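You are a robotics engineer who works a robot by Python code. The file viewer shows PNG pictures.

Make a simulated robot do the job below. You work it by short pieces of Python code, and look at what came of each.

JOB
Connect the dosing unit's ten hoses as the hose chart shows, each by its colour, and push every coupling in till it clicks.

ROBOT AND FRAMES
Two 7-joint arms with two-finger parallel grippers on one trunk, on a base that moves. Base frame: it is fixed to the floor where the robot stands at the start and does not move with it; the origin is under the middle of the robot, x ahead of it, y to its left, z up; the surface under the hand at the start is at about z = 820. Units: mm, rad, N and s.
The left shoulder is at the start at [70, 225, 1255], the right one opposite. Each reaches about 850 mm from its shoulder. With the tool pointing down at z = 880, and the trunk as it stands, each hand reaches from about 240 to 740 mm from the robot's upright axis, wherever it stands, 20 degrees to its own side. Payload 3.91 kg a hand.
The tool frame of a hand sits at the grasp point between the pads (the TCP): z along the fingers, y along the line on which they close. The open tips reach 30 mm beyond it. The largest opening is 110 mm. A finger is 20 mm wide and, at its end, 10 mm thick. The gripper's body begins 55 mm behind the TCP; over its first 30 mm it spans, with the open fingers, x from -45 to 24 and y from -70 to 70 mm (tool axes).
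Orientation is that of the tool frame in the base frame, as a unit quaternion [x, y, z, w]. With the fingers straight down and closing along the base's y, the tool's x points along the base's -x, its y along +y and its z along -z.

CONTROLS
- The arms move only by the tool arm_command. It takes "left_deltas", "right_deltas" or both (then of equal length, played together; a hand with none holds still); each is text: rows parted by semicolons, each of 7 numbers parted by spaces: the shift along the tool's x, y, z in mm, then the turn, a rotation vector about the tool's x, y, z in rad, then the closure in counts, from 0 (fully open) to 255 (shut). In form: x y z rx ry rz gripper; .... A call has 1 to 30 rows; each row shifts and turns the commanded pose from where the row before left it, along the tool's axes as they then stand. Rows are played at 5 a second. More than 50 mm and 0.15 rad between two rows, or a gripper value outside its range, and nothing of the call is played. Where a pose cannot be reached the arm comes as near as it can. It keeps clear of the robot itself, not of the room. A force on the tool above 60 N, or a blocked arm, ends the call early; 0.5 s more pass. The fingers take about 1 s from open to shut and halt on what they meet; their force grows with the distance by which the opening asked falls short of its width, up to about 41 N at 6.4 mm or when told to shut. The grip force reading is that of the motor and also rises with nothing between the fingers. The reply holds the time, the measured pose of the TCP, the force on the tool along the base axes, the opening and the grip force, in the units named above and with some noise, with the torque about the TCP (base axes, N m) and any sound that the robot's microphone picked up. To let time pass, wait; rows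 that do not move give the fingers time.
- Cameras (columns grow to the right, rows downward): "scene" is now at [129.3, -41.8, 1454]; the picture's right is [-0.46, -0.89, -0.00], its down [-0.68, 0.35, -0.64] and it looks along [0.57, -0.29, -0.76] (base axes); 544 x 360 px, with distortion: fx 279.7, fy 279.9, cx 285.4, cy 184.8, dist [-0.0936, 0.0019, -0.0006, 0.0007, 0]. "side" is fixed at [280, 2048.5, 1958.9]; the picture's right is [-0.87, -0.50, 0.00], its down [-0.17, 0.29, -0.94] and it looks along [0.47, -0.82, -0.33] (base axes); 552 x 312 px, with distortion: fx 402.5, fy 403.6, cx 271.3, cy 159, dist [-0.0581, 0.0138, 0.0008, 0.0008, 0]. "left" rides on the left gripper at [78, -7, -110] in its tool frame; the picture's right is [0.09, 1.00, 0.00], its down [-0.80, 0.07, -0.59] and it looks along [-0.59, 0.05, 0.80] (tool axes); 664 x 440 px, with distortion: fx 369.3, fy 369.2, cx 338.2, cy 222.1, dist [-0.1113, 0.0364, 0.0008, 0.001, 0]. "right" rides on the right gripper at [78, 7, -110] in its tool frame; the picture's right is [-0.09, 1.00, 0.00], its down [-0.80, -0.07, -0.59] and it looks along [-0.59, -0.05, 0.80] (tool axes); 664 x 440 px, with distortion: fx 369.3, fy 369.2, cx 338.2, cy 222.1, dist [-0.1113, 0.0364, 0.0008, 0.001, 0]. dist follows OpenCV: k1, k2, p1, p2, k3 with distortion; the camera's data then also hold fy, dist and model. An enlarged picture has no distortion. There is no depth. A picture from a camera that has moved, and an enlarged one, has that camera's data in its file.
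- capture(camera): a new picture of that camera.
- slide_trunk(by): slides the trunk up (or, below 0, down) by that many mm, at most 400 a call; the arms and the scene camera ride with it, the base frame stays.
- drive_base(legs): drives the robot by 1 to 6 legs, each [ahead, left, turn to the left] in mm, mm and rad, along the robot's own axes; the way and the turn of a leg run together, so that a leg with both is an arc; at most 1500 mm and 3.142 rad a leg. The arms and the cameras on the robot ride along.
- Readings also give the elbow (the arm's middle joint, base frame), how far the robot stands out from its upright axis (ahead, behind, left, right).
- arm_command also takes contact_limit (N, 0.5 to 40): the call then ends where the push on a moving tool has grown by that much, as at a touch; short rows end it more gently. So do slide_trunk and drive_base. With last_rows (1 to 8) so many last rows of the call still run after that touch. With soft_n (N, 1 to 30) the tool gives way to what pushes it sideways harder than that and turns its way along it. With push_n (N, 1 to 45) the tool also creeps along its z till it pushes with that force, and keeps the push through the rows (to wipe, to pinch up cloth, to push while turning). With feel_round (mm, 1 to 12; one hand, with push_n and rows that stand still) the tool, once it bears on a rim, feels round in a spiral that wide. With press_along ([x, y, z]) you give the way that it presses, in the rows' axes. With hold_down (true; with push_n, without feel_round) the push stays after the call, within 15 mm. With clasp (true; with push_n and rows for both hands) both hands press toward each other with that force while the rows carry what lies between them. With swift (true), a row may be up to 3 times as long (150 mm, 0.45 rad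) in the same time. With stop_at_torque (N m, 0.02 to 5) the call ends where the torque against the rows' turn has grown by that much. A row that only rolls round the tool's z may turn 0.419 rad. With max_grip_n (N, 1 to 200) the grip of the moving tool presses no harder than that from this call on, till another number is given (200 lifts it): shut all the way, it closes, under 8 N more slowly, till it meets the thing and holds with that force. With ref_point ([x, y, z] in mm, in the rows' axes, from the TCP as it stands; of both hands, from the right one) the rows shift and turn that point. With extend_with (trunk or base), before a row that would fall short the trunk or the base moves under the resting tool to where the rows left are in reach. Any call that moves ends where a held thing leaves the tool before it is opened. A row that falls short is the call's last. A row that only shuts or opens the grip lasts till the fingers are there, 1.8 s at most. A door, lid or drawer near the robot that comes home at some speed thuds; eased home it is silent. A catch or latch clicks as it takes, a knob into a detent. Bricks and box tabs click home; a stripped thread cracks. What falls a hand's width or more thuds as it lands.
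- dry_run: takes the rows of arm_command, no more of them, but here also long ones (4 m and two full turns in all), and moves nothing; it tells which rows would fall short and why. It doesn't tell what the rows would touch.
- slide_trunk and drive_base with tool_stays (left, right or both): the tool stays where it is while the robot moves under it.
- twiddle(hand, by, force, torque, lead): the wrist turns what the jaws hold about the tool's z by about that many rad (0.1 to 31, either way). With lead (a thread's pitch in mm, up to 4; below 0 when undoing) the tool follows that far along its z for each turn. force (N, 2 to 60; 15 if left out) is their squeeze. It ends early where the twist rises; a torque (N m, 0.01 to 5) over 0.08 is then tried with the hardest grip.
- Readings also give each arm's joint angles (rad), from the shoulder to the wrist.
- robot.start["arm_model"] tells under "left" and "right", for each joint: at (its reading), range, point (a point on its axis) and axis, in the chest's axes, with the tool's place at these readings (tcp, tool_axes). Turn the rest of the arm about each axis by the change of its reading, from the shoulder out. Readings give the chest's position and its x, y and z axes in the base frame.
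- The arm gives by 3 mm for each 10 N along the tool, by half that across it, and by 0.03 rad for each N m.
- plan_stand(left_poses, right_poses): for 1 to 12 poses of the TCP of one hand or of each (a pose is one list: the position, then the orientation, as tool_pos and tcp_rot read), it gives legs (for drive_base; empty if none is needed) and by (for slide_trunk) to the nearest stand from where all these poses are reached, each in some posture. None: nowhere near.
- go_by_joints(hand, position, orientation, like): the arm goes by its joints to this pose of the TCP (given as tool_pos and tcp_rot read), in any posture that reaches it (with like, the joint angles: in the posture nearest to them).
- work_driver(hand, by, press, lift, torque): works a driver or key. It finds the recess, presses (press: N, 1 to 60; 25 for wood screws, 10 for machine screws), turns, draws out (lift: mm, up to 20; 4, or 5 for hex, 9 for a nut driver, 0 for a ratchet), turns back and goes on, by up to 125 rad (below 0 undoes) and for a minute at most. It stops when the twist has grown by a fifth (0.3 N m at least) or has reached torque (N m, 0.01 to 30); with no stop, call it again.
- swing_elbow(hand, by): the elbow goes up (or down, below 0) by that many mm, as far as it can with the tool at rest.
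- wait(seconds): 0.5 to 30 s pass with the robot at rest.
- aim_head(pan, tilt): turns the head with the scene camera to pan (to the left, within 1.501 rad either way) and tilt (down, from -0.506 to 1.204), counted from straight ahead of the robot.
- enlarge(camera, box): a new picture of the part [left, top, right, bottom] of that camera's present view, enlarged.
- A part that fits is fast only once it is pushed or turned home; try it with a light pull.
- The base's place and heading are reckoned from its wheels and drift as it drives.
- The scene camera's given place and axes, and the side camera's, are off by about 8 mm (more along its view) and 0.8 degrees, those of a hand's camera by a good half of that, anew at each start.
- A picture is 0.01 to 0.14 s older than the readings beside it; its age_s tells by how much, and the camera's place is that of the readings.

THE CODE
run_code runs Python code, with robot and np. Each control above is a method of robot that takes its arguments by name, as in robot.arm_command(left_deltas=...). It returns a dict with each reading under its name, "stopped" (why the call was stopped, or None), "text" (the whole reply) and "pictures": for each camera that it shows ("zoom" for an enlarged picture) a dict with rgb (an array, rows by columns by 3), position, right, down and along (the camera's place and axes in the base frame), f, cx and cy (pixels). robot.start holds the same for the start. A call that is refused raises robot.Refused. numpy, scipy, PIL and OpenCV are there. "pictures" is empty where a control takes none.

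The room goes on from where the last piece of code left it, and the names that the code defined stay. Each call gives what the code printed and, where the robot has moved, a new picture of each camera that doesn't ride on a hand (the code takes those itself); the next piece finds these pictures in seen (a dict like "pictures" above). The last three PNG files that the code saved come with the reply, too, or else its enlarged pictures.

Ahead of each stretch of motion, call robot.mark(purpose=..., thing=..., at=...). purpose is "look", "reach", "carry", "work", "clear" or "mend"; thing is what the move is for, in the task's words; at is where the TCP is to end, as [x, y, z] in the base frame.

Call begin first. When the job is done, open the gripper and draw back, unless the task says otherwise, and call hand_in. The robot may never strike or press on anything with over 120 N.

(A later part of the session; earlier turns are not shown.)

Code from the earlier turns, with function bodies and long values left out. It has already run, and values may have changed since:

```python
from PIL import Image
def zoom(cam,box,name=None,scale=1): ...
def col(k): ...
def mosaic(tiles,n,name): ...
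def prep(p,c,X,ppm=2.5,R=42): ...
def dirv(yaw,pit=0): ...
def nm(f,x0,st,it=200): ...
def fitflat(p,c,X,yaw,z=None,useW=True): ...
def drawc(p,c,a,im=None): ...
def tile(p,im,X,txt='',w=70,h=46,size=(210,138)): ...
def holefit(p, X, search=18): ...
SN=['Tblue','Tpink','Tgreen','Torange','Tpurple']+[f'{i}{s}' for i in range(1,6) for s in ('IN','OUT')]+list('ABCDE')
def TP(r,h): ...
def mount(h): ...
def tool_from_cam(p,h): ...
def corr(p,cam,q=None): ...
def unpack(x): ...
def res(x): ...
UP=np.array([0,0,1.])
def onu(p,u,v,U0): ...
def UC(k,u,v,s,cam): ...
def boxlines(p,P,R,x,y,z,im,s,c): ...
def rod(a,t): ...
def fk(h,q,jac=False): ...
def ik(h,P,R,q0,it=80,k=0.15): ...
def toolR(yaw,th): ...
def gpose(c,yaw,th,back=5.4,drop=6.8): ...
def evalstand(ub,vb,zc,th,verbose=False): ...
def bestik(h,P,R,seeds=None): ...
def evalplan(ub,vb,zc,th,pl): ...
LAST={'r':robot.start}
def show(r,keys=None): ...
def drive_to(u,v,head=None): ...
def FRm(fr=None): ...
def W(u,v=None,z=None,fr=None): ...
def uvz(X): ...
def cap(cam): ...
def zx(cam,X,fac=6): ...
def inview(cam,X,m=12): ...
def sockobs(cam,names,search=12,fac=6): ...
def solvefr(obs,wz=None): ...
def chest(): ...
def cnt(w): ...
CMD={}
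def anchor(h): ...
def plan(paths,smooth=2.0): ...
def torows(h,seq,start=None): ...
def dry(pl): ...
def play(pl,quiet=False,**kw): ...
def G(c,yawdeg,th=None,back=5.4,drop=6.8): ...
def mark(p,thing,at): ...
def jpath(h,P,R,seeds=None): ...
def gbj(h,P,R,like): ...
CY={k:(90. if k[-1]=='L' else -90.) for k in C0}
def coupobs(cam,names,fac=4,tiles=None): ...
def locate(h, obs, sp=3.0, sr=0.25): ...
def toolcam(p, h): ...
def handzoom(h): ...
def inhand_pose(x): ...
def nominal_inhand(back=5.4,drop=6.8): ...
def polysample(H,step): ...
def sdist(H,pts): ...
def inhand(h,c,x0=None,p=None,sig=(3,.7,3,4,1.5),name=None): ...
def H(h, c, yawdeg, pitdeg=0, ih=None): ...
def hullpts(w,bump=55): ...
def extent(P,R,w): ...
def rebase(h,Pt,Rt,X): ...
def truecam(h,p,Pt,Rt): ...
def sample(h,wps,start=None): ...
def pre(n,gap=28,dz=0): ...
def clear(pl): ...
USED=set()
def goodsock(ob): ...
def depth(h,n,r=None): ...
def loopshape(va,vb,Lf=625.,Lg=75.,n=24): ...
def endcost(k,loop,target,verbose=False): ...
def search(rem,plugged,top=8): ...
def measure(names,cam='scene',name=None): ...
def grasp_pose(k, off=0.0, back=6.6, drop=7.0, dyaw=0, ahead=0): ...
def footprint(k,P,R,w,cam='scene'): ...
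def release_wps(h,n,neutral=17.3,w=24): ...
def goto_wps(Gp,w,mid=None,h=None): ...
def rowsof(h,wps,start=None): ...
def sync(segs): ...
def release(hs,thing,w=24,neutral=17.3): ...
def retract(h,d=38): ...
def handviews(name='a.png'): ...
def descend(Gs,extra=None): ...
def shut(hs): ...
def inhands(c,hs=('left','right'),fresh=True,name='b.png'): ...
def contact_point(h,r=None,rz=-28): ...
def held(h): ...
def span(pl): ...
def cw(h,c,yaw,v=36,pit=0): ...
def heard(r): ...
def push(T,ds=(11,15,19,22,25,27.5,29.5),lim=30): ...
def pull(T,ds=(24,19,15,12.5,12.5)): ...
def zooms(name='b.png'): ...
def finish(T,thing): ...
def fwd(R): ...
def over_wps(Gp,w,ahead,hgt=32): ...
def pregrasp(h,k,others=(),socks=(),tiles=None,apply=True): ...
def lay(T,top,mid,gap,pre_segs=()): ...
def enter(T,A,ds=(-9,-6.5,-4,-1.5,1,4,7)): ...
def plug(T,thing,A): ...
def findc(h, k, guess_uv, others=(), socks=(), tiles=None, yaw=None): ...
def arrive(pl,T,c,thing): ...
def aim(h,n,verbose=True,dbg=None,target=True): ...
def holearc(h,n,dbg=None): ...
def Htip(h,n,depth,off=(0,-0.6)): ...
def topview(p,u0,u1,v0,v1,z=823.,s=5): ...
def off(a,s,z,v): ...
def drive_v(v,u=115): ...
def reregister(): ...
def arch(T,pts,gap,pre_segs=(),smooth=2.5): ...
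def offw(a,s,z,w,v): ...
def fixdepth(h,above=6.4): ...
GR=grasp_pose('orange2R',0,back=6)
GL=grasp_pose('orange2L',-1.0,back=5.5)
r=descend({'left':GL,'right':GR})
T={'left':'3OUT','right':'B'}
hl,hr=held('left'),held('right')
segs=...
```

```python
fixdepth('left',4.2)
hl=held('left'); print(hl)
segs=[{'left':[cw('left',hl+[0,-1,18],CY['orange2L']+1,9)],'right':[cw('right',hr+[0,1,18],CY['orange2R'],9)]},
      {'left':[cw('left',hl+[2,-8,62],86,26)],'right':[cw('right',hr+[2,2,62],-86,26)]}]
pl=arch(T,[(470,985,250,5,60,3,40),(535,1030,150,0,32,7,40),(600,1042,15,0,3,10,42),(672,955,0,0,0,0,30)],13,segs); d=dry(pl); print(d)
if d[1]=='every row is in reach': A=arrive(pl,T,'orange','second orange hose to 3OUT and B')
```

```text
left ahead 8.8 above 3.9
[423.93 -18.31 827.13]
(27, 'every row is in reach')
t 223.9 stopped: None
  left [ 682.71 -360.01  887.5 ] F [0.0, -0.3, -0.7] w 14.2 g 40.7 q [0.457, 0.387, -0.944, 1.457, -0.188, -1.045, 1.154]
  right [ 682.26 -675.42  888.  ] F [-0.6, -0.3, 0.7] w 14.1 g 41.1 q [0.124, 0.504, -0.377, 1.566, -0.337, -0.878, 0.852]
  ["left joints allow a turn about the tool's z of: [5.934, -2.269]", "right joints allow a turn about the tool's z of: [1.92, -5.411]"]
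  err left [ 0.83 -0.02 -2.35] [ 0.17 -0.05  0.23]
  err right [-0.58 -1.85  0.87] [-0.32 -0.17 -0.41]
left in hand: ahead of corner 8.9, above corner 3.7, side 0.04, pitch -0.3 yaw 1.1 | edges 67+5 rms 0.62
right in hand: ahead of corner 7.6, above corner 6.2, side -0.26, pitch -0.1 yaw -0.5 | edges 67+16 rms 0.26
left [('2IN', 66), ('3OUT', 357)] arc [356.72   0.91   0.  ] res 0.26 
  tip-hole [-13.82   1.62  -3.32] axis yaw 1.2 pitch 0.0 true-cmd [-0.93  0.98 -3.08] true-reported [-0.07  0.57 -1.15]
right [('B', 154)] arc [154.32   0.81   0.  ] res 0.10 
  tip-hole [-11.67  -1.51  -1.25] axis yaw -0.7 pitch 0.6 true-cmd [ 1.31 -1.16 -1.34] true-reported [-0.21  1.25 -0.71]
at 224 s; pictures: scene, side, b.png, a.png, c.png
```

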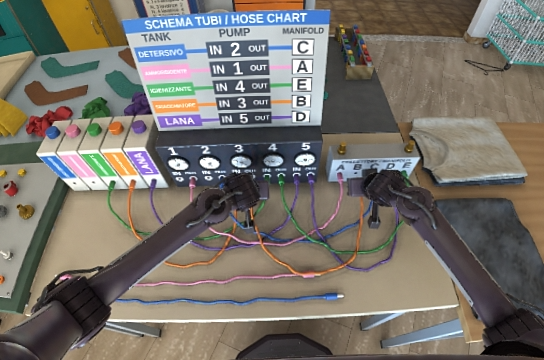

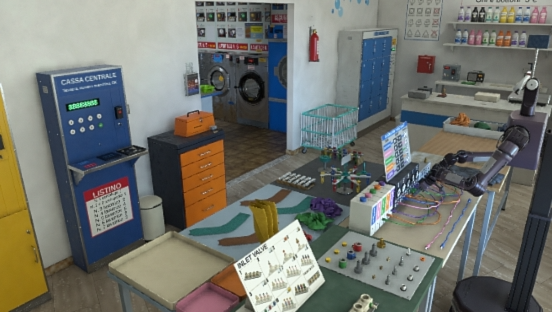

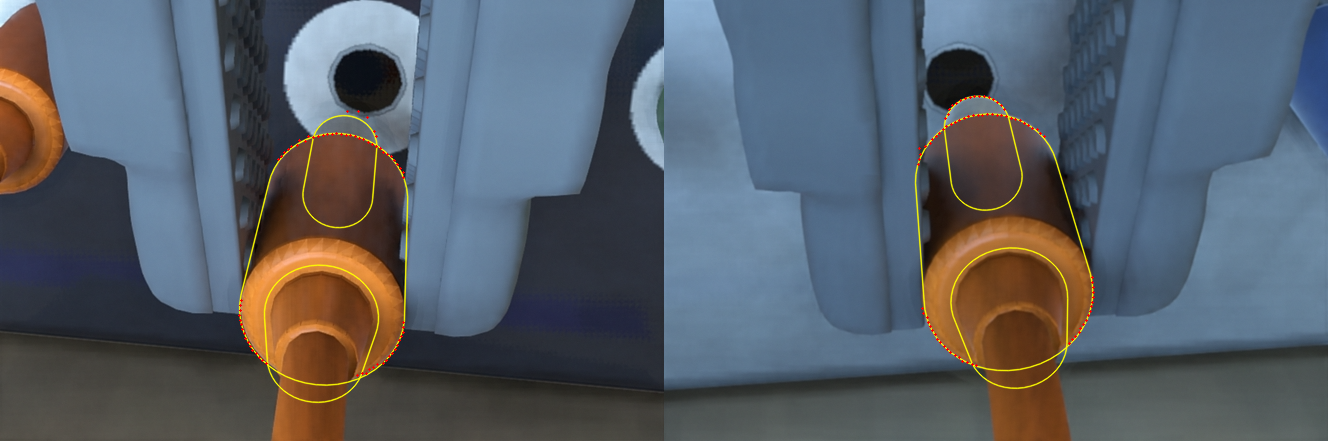

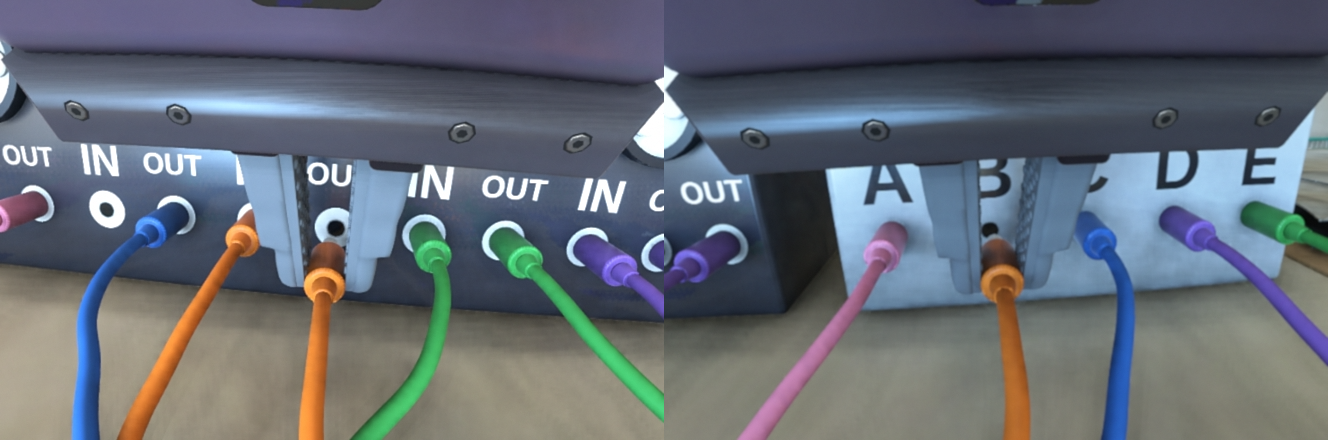

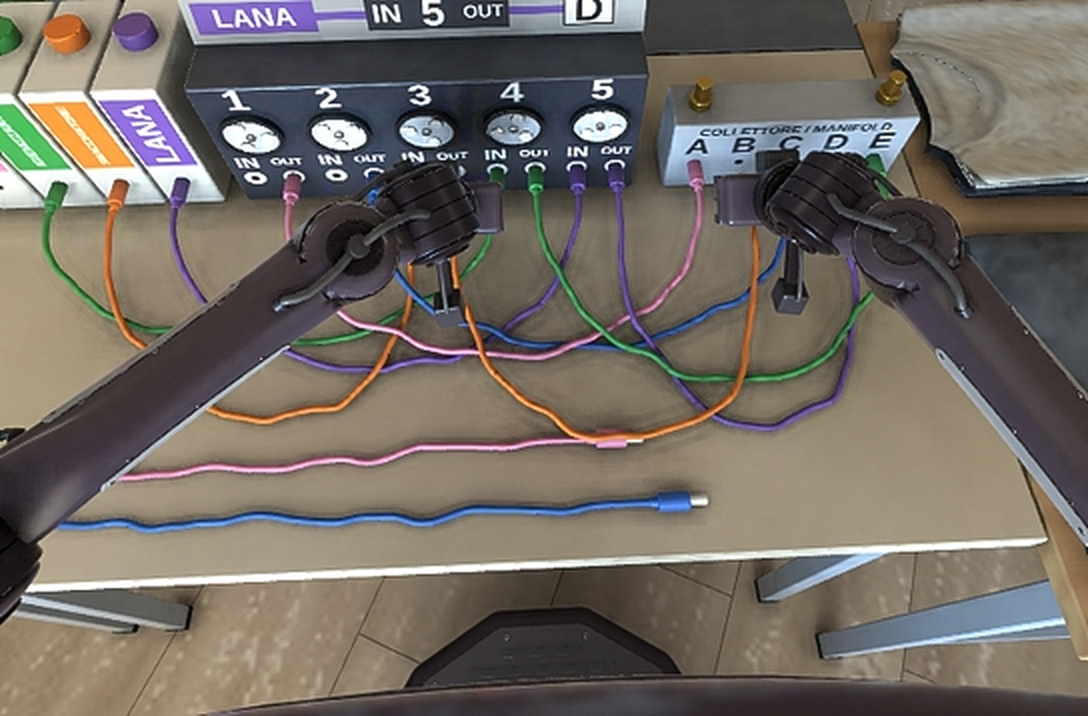

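```python
print(plug(T,'second orange hose',A)); cap('scene'); zoom('scene',[100,150,470,330],'c.png',2)
```

```text
enter None {'left': (array([ 4.9,  0.4, -0.4]), [-4.6, 0.5, 2.5]), 'right': (array([ 6.2, -0.5, -1.3]), [-2.1, -1.0, -1.5])}
push None ['heard: snap, snap'] {'left': (array([15.2, -0.1,  0. ]), [-25.8, 6.6, 5.3]), 'right': (array([19.1, -0.8, -2.9]), [-13.3, -2.6, -2.0])}
seen depth {'left': array([14.9, -0.4, -0.1]), 'right': array([18.9, -0.3, -1.2])}
pull None [] {'left': (array([16.2,  0.6, -1.4]), array([ 1.7, -0.3,  0.7])), 'right': (array([20.3, -1.4, -2.8]), array([ 9. , -3.3, -4.5]))}
False
at 229 s; pictures: scene, side, b.png, c.png
```

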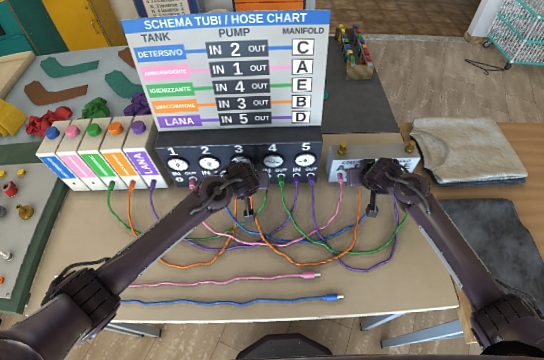

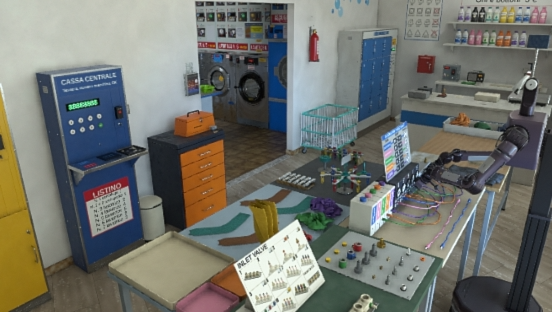

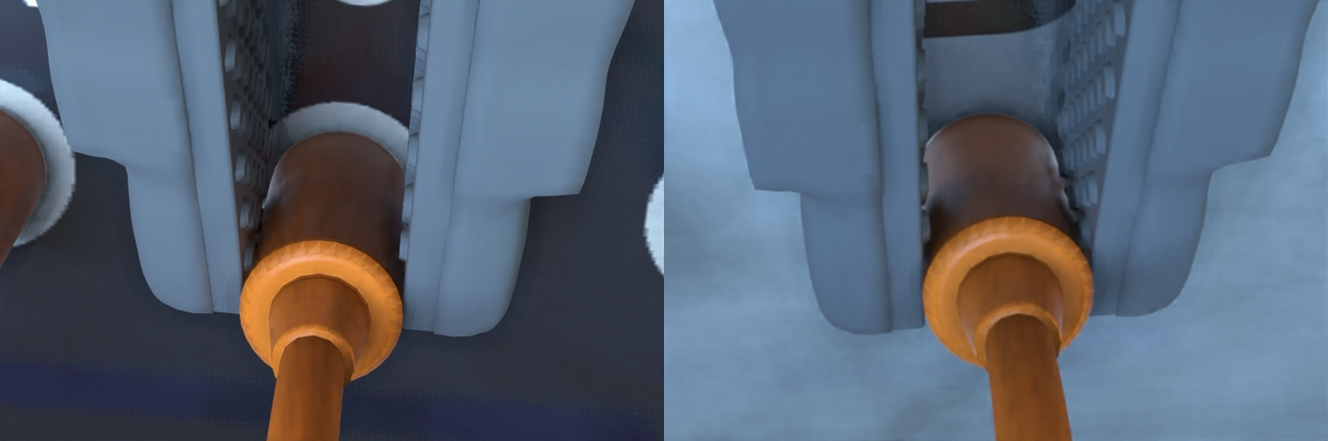

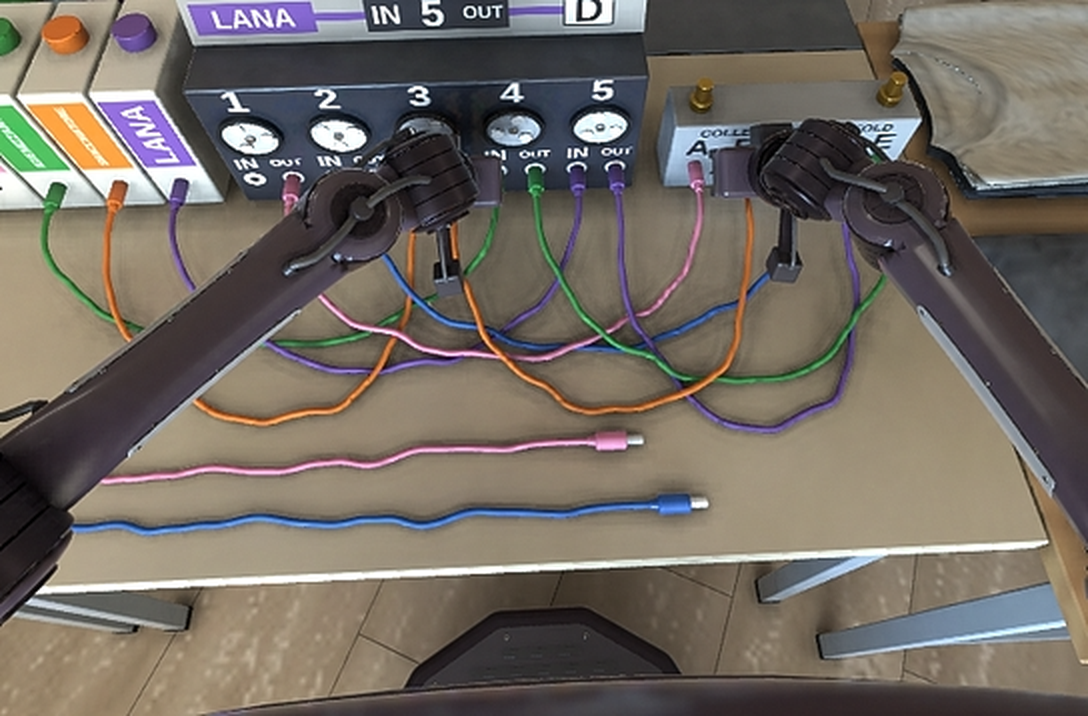

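```python
mark('work','check the orange coupling in 3OUT with a light pull',CMD['left'][0])
P,R,w=CMD['left']; back=-FRm()[:,0]
r=play({'left':[(P+back*1.6,R,0),(P+back*3.0,R,0),(P+back*3.0,R,0),(P+back*3.0,R,0)]},quiet=True)
F=np.array(r['left_contact_force'])@FRm(); print(depth('left','3OUT'),F,heard(r))
if F[0]>4 and depth('left','3OUT')[0]>13.5:
    USED.update(T.values()); release(T,'second orange hose')
```

```text
[16.03  0.77 -1.33] [ 9.5   1.39 -1.2 ] []
released {'left': (24.3, [-0.8, -0.6, 0.4]), 'right': (24.4, [0.2, -0.1, 0.8])} None
at 232 s; pictures: scene, side
```

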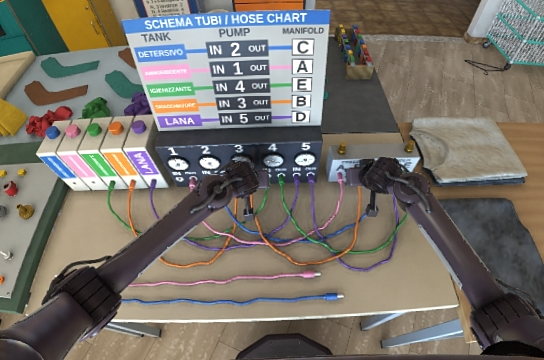

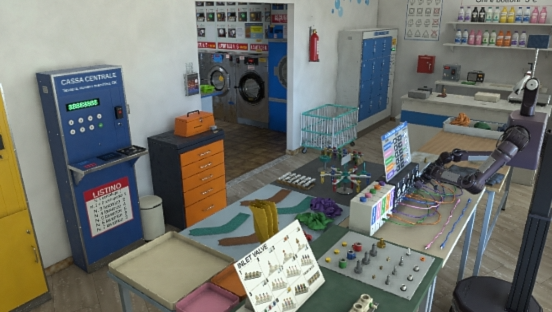

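```python
measure(['pink2R','blue2R'],name='b.png')
print(sorted(set(SN)-USED), uvz(np.r_[LAST['r']['robot x, y, heading'][:2],0]))
vb=uvz(np.r_[LAST['r']['robot x, y, heading'][:2],0]); VB=-170
sh=FRm()@np.array([115-vb[0],VB-vb[1],0])
GL=grasp_pose('pink2L',0,back=6); GR=grasp_pose('pink2R',-2,back=6)
def hov(G,w): 
    P,R=G; return [(P-R[:,2]*45+UP*28-sh,R,w,40)]
pl=plan({'left':retract('left')+hov(GL,30),'right':retract('right')+hov(GR,26)},1.5)
print(dry(pl)); clear(pl)
for h in pl: print(h,[uvz(P).round().astype(int).tolist() for P,R,w in pl[h]])
```

```text
pink2R [ 455.79 -508.97  826.62] moved [ 0.27 -0.11] -90.8 3430
blue2R [ 397.99 -559.95  826.62] moved [-0.    0.14] -90.1 3433
['1IN', '2IN', 'Tblue', 'Tpink'] [ 114.01 -436.43    0.  ]
(16, 'every row is in reach')
left max u [734, 724, 712, 696, 679, 662, 645, 629, 615, 601, 586, 570, 553, 535, 518, 513] min z 864
right max u [735, 725, 713, 697, 680, 662, 644, 628, 614, 599, 584, 567, 550, 532, 515, 510] min z 862
left [[709, -360, 895], [699, -360, 909], [686, -355, 919], [668, -340, 920], [650, -323, 920], [631, -307, 919], [612, -290, 919], [593, -273, 918], [575, -257, 918], [556, -240, 917], [537, -223, 917], [518, -207, 916], [500, -190, 916], [481, -174, 915], [464, -159, 915], [457, -153, 915]]
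right [[710, -674, 892], [700, -674, 906], [687, -675, 916], [669, -680, 918], [650, -685, 918], [630, -689, 917], [611, -694, 917], [592, -699, 917], [573, -704, 916], [554, -709, 916], [535, -714, 916], [516, -719, 916], [496, -724, 915], [477, -728, 915], [460, -733, 915], [453, -735, 915]]
at 232 s; pictures: scene, side, b.png
```

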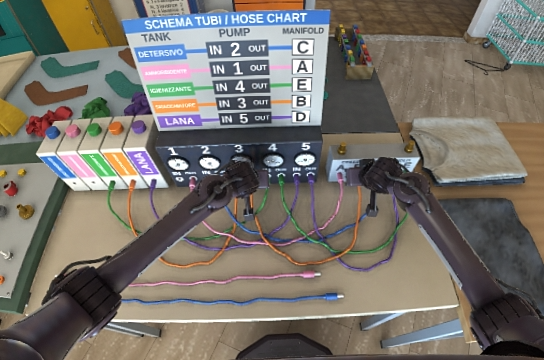

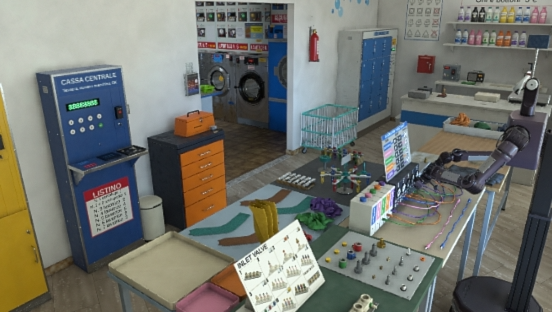

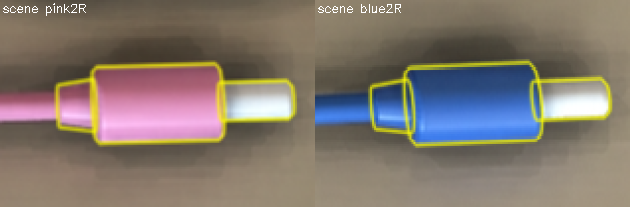

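```python
mark('reach','second pink hose couplings',GL[0]); r=play(pl)
measure(['pink2L','blue2L'],name='b.png')
cap('scene'); ob=[o for o in sockobs('scene',[n for n in SN if n not in USED]) if 55<o[4]<75]; print([o[1] for o in ob], solvefr(ob)[1:])
```

```text
t 236.0 stopped: None
  left [ 457.97 -152.27  915.6 ] F [0.7, 0.5, 0.2] w 30.1 g 0.1 q [0.103, 0.787, -0.927, 1.963, 0.517, -1.913, 1.946]
  right [ 452.39 -736.21  916.4 ] F [-0.1, 0.4, -0.3] w 26.2 g 0.1 q [0.089, 0.843, -0.944, 1.983, 0.649, -1.906, 1.857]
  ["left joints allow a turn about the tool's z of: [1.571, -1.222]", "right joints allow a turn about the tool's z of: [1.396, -1.571]"]
  err left [0.65 0.58 0.83] [ 0.02 -0.11 -0.01]
  err right [-1.   -1.66  1.61] [-0.02  0.11  0.44]
pink2L [458.92 150.52 826.6 ] moved [ 0.72 -3.88] 84.9 2178
blue2L [397.08 100.67 826.62] moved [0.3 0.8] 90.4 1830
['Tblue', 'Tpink', '1IN', '2IN'] (array([ 0.18, -0.01,  0.13,  0.  ]), array([[ 0.03, -0.01],
       [ 0.04,  0.06],
       [ 0.08, -0.04],
       [-0.15,  0.02]]))
at 236 s; pictures: scene, side, b.png
```

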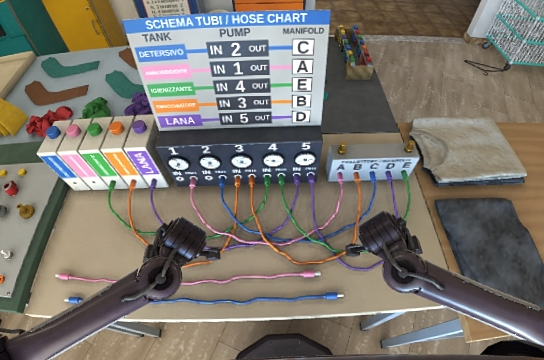

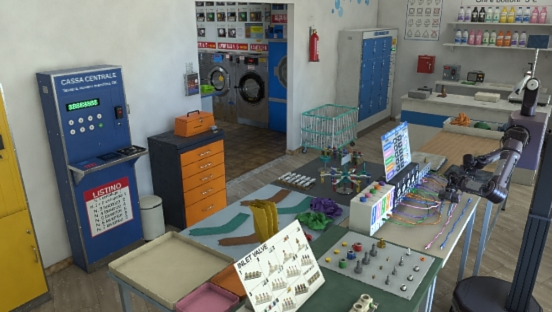

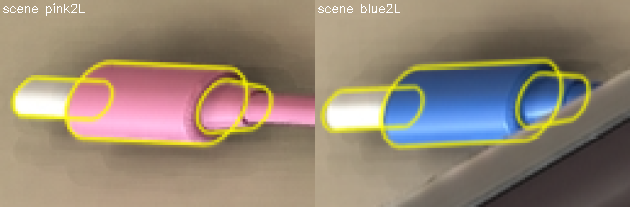

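```python
GL=grasp_pose('pink2L',0,back=6)
mark('reach','second pink hose couplings',GL[0]); r=drive_v(VB); LAST['r']=r
reregister()
print(uvz(np.r_[r['robot x, y, heading'][:2],0]),{h:uvz(CMD[h][0]).round(1) for h in CMD})
GL=grasp_pose('pink2L',0,back=6); GR=grasp_pose('pink2R',-2,back=6)
pl=plan({'left':goto_wps(GL,30)[1:],'right':goto_wps(GR,26)[1:]},1.0); print(dry(pl)); clear(pl)
```

```text
t 238.5 stopped: None
  left [457.41 112.29 914.4 ] F [0.2, -0.3, 0.2] w 30.1 g 0.0 q [0.103, 0.785, -0.925, 1.963, 0.518, -1.913, 1.946]
  right [ 453.54 -471.66  916.6 ] F [-1.0, 0.4, 0.0] w 26.2 g 0.0 q [0.091, 0.843, -0.944, 1.983, 0.649, -1.906, 1.857]
[91.1, -185.3, -0.105] [ 112.71 -176.79    0.  ]
frame shift [ 1.6  -1.23  0.76  0.  ] res [0.14 0.08] ['Tblue', 'Tpink', '1IN', '2IN']
[ 111.3 -174.6    0. ] {'left': array([456.1, 114.2, 914.3]), 'right': array([ 451.9, -469.6,  916.5])}
(4, 'every row is in reach')
left max u [511, 511, 511, 511] min z 843
right max u [508, 509, 510, 511] min z 843
at 238 s; pictures: scene, side, 1117_zoom.png, 1118_zoom.png, 1119_zoom.png
```

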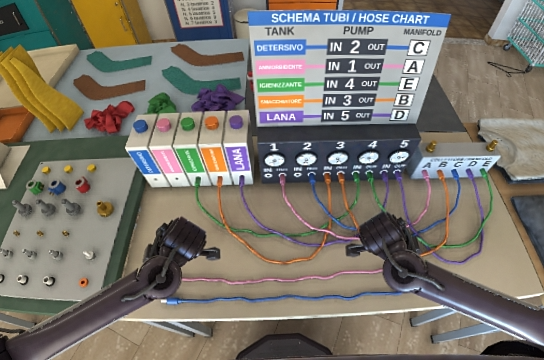

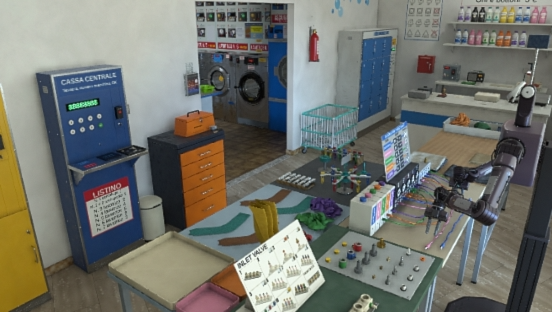

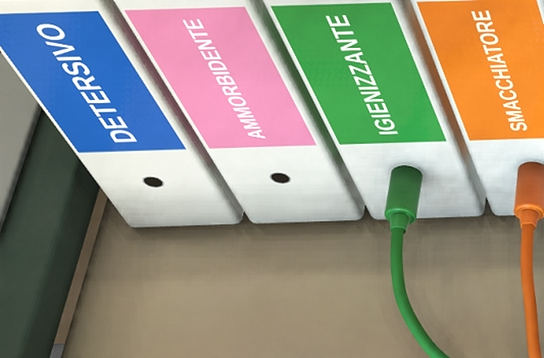

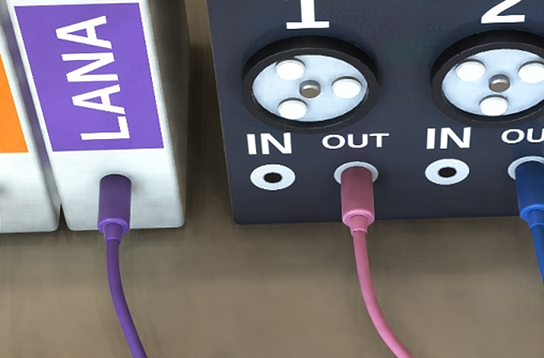

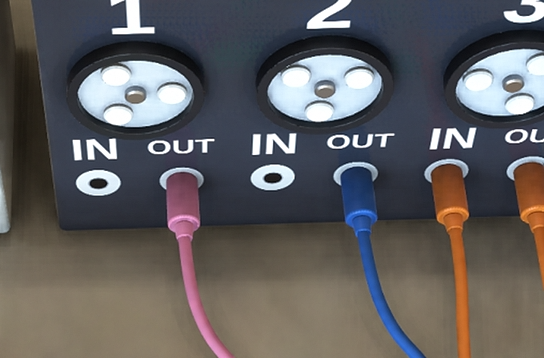

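```python
r=play(pl)
tiles=[]
pregrasp('left','pink2L',[],[],tiles)
pregrasp('right','pink2R',['blue2R'],[],tiles)
mosaic(tiles,len(tiles),'b.png')
GL=grasp_pose('pink2L',0,back=6); GR=grasp_pose('pink2R',-2,back=6)
handviews()
Image.fromarray(np.hstack([footprint('pink2L',*GL,30,cam='left'),footprint('pink2R',*GR,26,cam='right')])).save('c.png')
```

```text
t 240.3 stopped: None
  left [457.39 117.98 871.9 ] F [0.2, 1.4, 0.5] w 30.1 g 0.0 q [0.07, 0.764, -0.951, 1.862, 0.506, -1.763, 1.913]
  right [ 454.38 -478.74  872.7 ] F [0.3, 0.7, -0.4] w 26.2 g 0.1 q [0.045, 0.771, -0.922, 1.84, 0.674, -1.791, 1.82]
  ["left joints allow a turn about the tool's z of: [1.92, -1.571]", "right joints allow a turn about the tool's z of: [1.571, -1.745]"]
  err left [ 1.24 -1.59 -0.95] [0.15 0.08 0.2 ]
  err right [ 0.15 -0.87 -0.16] [-0.03  0.25  0.22]
left pink2L true-cmd [ 0.34 -0.42 -0.79] true-reported [ 0.33 -0.66 -1.24] rot [-0.02 -0.   -0.  ] res 0.2 coupling-expected [-0.02  0.15] yaw 84.7 [('pink2L', 2777)] []
right pink2R true-cmd [ 1.14 -0.1  -1.04] true-reported [-0.33  0.17 -0.25] rot [ 0.  0. -0.] res 0.0 coupling-expected [ 0.03 -0.04] yaw -91.1 [('pink2R', 3083)] []
at 240 s; pictures: scene, side, b.png, a.png, c.png
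```

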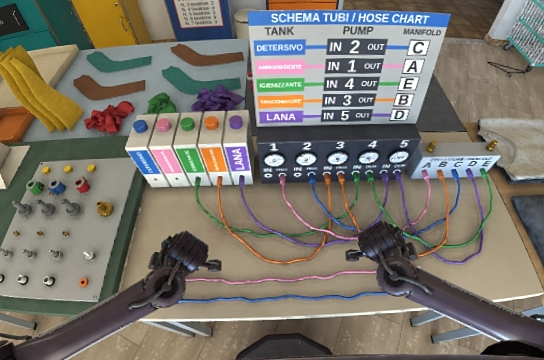

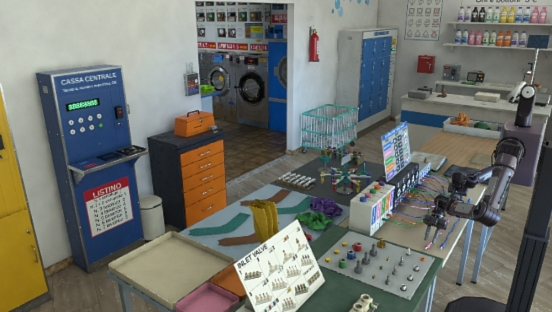

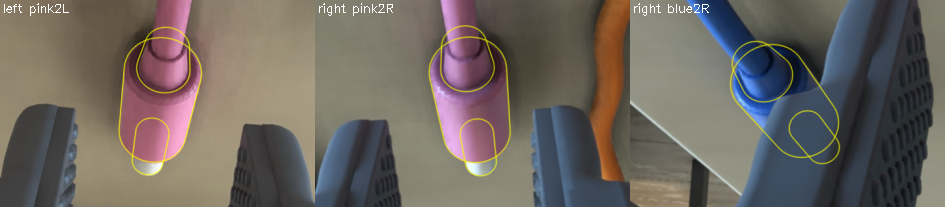

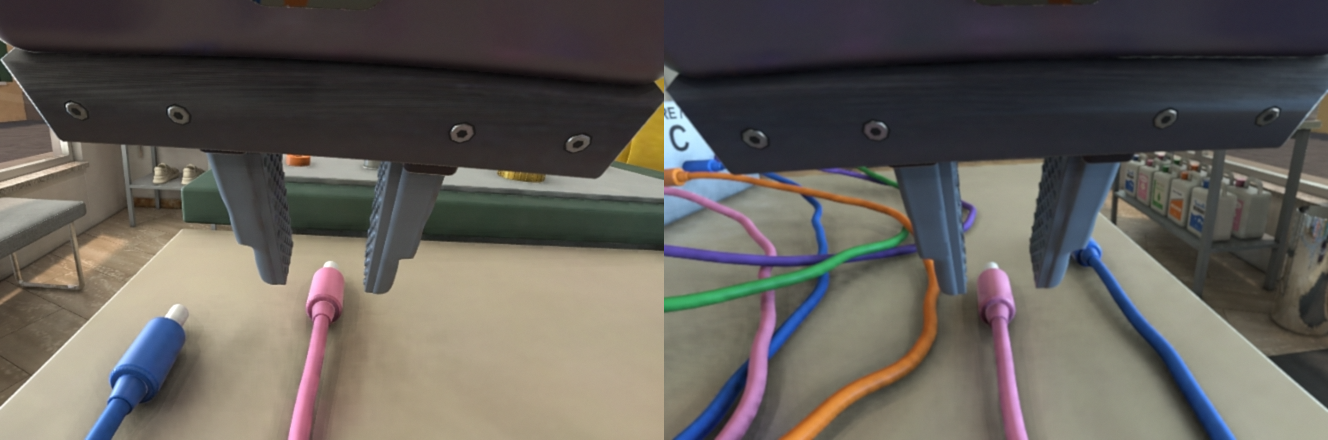

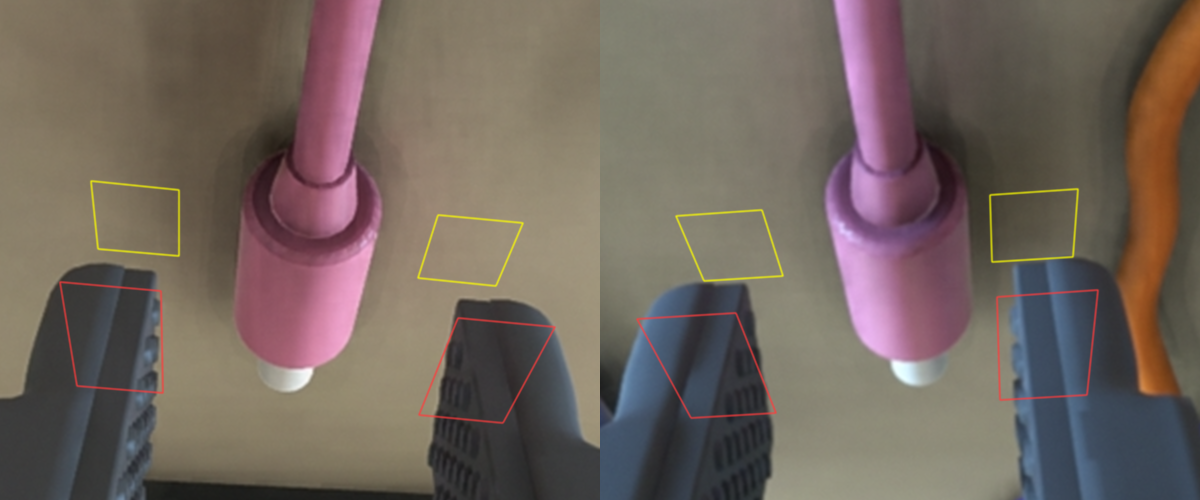

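```python
GR=grasp_pose('pink2R',-1.5,back=6)
r=descend({'left':GL,'right':GR})
if max(np.linalg.norm(r[h+'_contact_force']) for h in('left','right'))<8:
    shut(['left','right']); inhands('pink')
    T={'left':'Tpink','right':'1IN'}
    hl,hr=held('left'),held('right'); print(hl,hr)
    segs=[{'left':[cw('left',hl+[0,-1,18],CY['pink2L'],9)],'right':[cw('right',hr+[0,1,18],CY['pink2R'],9)]},
      {'left':[cw('left',hl+[2,-2,62],82,26)],'right':[cw('right',hr+[2,8,62],-86,26)]}]
    pl=arch(T,[(480,990,-8,-270,58,3,40),(540,1035,0,-160,32,7,40),(605,1048,0,-15,3,10,42),(672,955,0,0,0,0,30)],13,segs); print(dry(pl)); clear(pl); span(pl)
    for h in pl: print(h,[uvz(P).round().astype(int).tolist() for P,R,w in pl[h]])
```

```text
down {'left': ([0.7, 0.6, -0.4], array([ 0.4, -2.4,  1.8])), 'right': ([-0.3, 0.4, -0.2], array([-0.1,  0.3,  1.1]))}
shut {'left': (14.2, 40.9, [0.6, 1.3, -0.6]), 'right': (14.5, 40.8, [0.6, 0.5, -1.1])} 242.8
left in hand: ahead of corner 8.3, above corner 6.1, side -0.03, pitch 0.1 yaw 0.1 | edges 67+15 rms 0.50
right in hand: ahead of corner 8.2, above corner 6.8, side -0.39, pitch -0.0 yaw -0.4 | edges 65+15 rms 0.48
[459.14 153.   825.67] [ 453.91 -511.15  826.35]
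(39, 'right hand would fall short: row 5, 6, 7, 8, 9, 10, 11, 12, 13, 14 (row 5: joint 6 at its end (1 is at the shoulder); short by 65.0 mm and 0.052 rad; another posture of the arm reaches the last pose; with extend_with the robot looks for a place from which the rows are in reach)')
left max u [512, 512, 512, 513, 513, 514, 514, 514, 515, 515, 515, 516, 516, 510, 510, 502, 501, 495, 496, 497, 501, 511, 525, 541, 543, 557, 571, 0, 600, 630, 647, 664, 677, 686, 691, 697, 703, 706, 707] min z 821
right max u [511, 511, 511, 510, 510, 510, 511, 512, 513, 513, 514, 514, 515, 510, 510, 502, 501, 494, 496, 497, 501, 511, 526, 541, 544, 558, 572, 0, 600, 630, 647, 664, 677, 686, 692, 697, 703, 706, 707] min z 821
span [620, 619, 618, 615, 603, 576, 537, 497, 457, 417, 376, 336, 296, 256, 215, 175, 135, 95, 55, 14, 11, 8, 23, 59, 97, 137, 178, 219, 248, 263, 268, 273, 275, 277, 277, 277, 277, 277, 277]
left [[458, 136, 852], [458, 135, 857], [458, 135, 867], [458, 134, 885], [459, 134, 903], [459, 133, 916], [460, 131, 923], [461, 130, 930], [461, 128, 936], [462, 127, 942], [463, 126, 948], [464, 124, 955], [464, 123, 961], [465, 121, 967], [466, 120, 974], [466, 118, 980], [467, 117, 986], [468, 116, 992], [468, 114, 999], [469, 113, 1005], [472, 112, 1012], [481, 114, 1022], [495, 117, 1034], [509, 121, 1045], [524, 124, 1054], [539, 127, 1060], [554, 129, 1063], [569, 131, 1065], [585, 133, 1060], [602, 134, 1045], [620, 134, 1023], [638, 135, 1000], [652, 135, 979], [661, 135, 959], [667, 135, 940], [672, 135, 921], [678, 135, 903], [681, 135, 892], [682, 135, 888]]
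right [[455, -494, 852], [455, -494, 857], [455, -493, 867], [455, -490, 885], [455, -478, 903], [456, -453, 916], [457, -415, 923], [458, -376, 930], [459, -337, 936], [460, -298, 942], [461, -259, 948], [462, -220, 954], [463, -181, 961], [464, -142, 967], [465, -103, 973], [465, -64, 979], [466, -25, 986], [467, 14, 992], [468, 53, 998], [469, 92, 1004], [473, 118, 1012], [482, 117, 1021], [495, 90, 1033], [510, 58, 1045], [524, 25, 1054], [539, -12, 1059], [554, -50, 1062], [569, -88, 1065], [585, -115, 1060], [602, -129, 1045], [620, -134, 1022], [638, -138, 999], [652, -141, 978], [661, -142, 958], [667, -142, 939], [672, -142, 920], [678, -142, 902], [681, -142, 891], [682, -142, 887]]
at 243 s; pictures: scene, side, b.png
```

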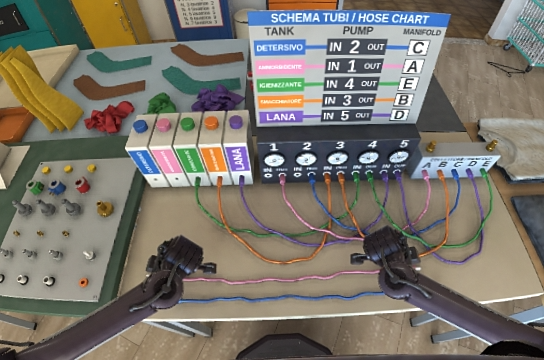

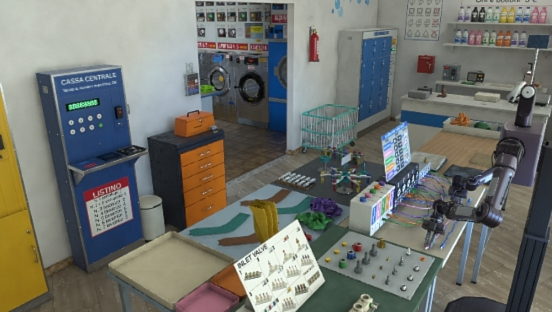

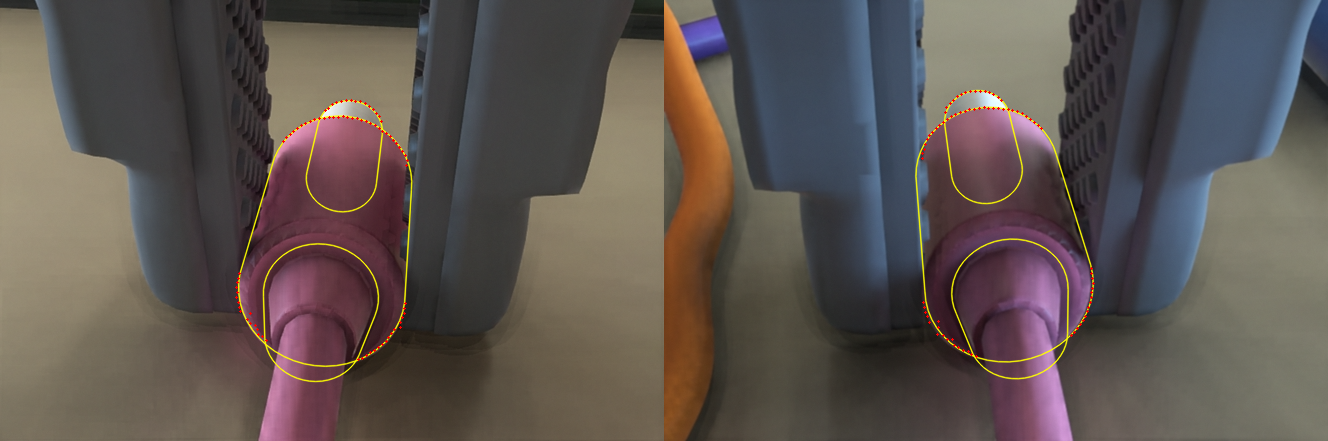

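```python
pl=arch(T,[(480,990,5,265,58,3,40),(540,1035,2,160,32,7,40),(605,1048,0,15,3,10,42),(672,955,0,0,0,0,30)],13,segs); d=dry(pl); print(d); clear(pl); span(pl)
for h in pl: print(h,[uvz(P).round().astype(int).tolist() for P,R,w in pl[h]])
```

```text
(27, 'every row is in reach')
left max u [512, 512, 512, 513, 513, 515, 516, 501, 501, 513, 528, 543, 546, 559, 573, 0, 601, 632, 648, 665, 678, 686, 692, 697, 703, 706, 707] min z 821
right max u [511, 511, 511, 510, 510, 512, 515, 502, 501, 513, 529, 544, 546, 560, 574, 0, 602, 632, 649, 665, 678, 686, 692, 697, 703, 706, 707] min z 821
span [620, 619, 618, 615, 607, 589, 564, 538, 513, 487, 461, 435, 408, 378, 347, 317, 296, 286, 283, 280, 278, 277, 277, 277, 277, 277, 277]
left [[458, 136, 852], [458, 135, 857], [458, 135, 867], [458, 134, 884], [459, 133, 907], [461, 132, 932], [464, 129, 958], [467, 127, 984], [473, 125, 1006], [483, 125, 1023], [497, 125, 1036], [512, 126, 1047], [526, 127, 1056], [541, 128, 1060], [556, 130, 1063], [571, 132, 1065], [587, 133, 1059], [604, 134, 1043], [622, 134, 1021], [639, 135, 998], [652, 135, 977], [661, 135, 958], [667, 135, 939], [672, 135, 920], [678, 135, 903], [681, 135, 892], [682, 135, 888]]
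right [[455, -494, 852], [455, -494, 857], [455, -493, 867], [455, -490, 884], [456, -482, 907], [458, -466, 932], [462, -443, 958], [466, -418, 984], [473, -393, 1006], [484, -367, 1023], [498, -340, 1035], [512, -312, 1047], [527, -283, 1055], [541, -251, 1060], [556, -218, 1063], [571, -186, 1065], [587, -163, 1059], [604, -152, 1043], [622, -148, 1020], [639, -145, 998], [653, -143, 977], [661, -142, 957], [667, -142, 938], [673, -142, 920], [678, -142, 902], [681, -142, 891], [682, -142, 887]]
at 243 s; pictures: scene, side
```

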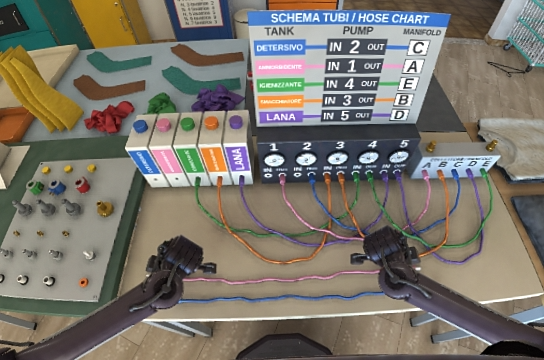

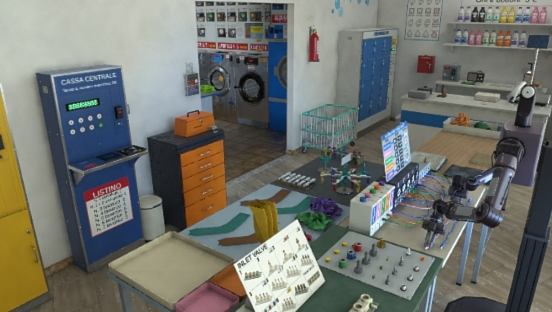

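```python
A=arrive(pl,T,'pink','second pink hose to the pink tank and 1IN')
```

```text
t 249.8 stopped: None
  left [683.55 132.91 889.6 ] F [-0.1, 0.0, -0.1] w 14.2 g 41.2 q [0.042, 0.192, 0.099, 1.525, -0.365, -0.923, 0.312]
  right [ 681.32 -141.68  888.8 ] F [-0.4, -0.7, -0.5] w 14.5 g 41.1 q [0.579, 0.164, -1.119, 1.271, -0.082, -1.108, 1.204]
  ["left joints allow a turn about the tool's z of: [5.236, -1.047]", "right joints allow a turn about the tool's z of: [1.745, -6.109]"]
  err left [ 1.35 -1.88  1.99] [-0.07 -0.21  0.19]
  err right [-1.11  0.1   1.84] [-0.08 -0.2  -0.17]
left in hand: ahead of corner 8.7, above corner 5.7, side -0.03, pitch -0.4 yaw 0.4 | edges 66+16 rms 0.27
right in hand: ahead of corner 7.7, above corner 6.6, side -0.19, pitch -0.6 yaw -0.9 | edges 69+14 rms 0.25
left [('Tblue', 67), ('Tpink', 240)] arc [240.     0.88   0.  ] res 0.14 
  tip-hole [-13.83   0.89   0.93] axis yaw 0.6 pitch 0.6 true-cmd [-1.17  0.53  0.99] true-reported [-0.68  1.38 -0.47]
right [('2IN', 65), ('1IN', 240)] arc [240.     0.97   0.  ] res 0.42 
  tip-hole [-13.93   1.46   0.66] axis yaw -1.0 pitch 0.6 true-cmd [-0.53  1.79  0.41] true-reported [-0.68  1.02  0.08]
at 250 s; pictures: scene, side, b.png, a.png, c.png
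```

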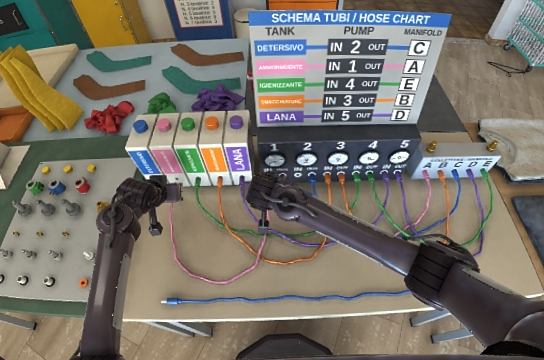

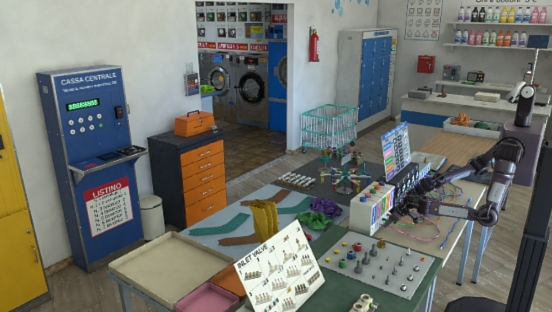

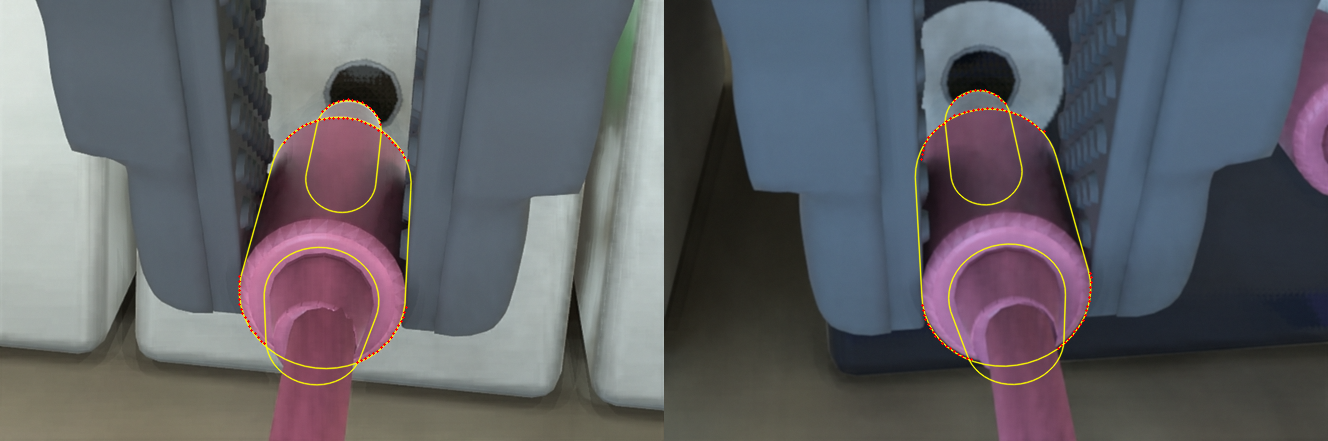

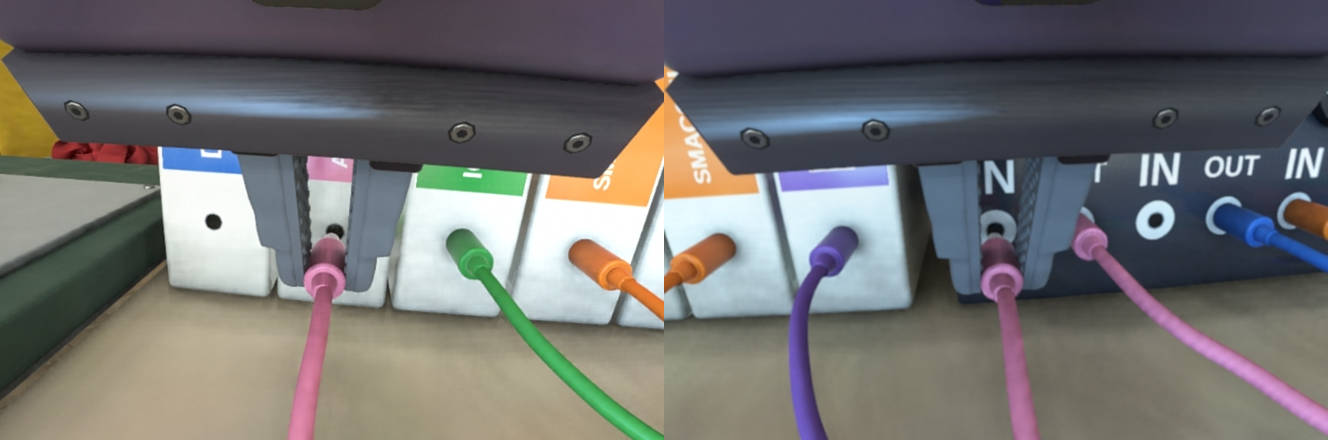

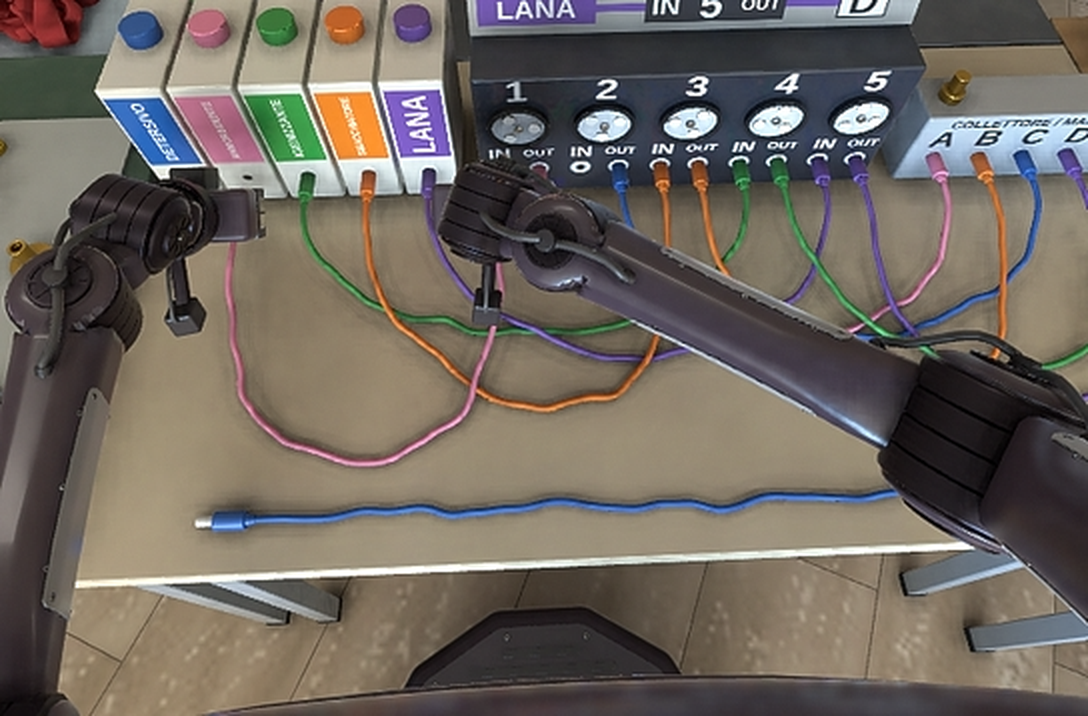

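```python
ok=plug(T,'second pink hose',A); print(ok)
if ok:
    measure(['blue2L'],name='c.png')
    GL=grasp_pose('blue2L',0,back=6); GR=grasp_pose('blue2R',0,back=6)
    pl=plan({'left':retract('left')+goto_wps(GL,30),'right':retract('right')+goto_wps(GR,30)},1.5)
    print(dry(pl)); clear(pl)
```

```text
enter None {'left': (array([ 4.9,  1.3, -1.6]), [-2.7, -0.3, 0.9]), 'right': (array([ 6.4,  0.2, -1.2]), [-2.9, 0.4, -0.1])}
push None ['heard: snap, snap'] {'left': (array([16.1,  0.9, -0.6]), [-23.0, 2.4, 2.2]), 'right': (array([17. ,  0.1, -1.5]), [-18.5, 0.5, -0.1])}
seen depth {'left': array([17.1,  0.2, -0.4]), 'right': array([17.4, -0.7, -0.7])}
pull None [] {'left': (array([16.5,  1.1, -0.9]), array([ 7.6,  2. , -0.6])), 'right': (array([17.3,  0.2, -0.6]), array([6.6, 1.1, 0.1]))}
released {'left': (24.1, [-0.4, 0.2, 0.3]), 'right': (24.4, [-0.8, -0.4, 0.8])} None
True
blue2L [396.86  99.87 826.62] moved [-0.22 -0.8 ] 90.5 3235
(19, 'every row is in reach')
left max u [734, 725, 711, 692, 670, 649, 627, 606, 588, 569, 549, 529, 508, 485, 463, 454, 453, 453, 453] min z 843
right max u [735, 726, 712, 692, 671, 650, 628, 607, 589, 570, 550, 530, 508, 486, 464, 454, 454, 454, 454] min z 843
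at 256 s; pictures: scene, side, b.png, c.png
```

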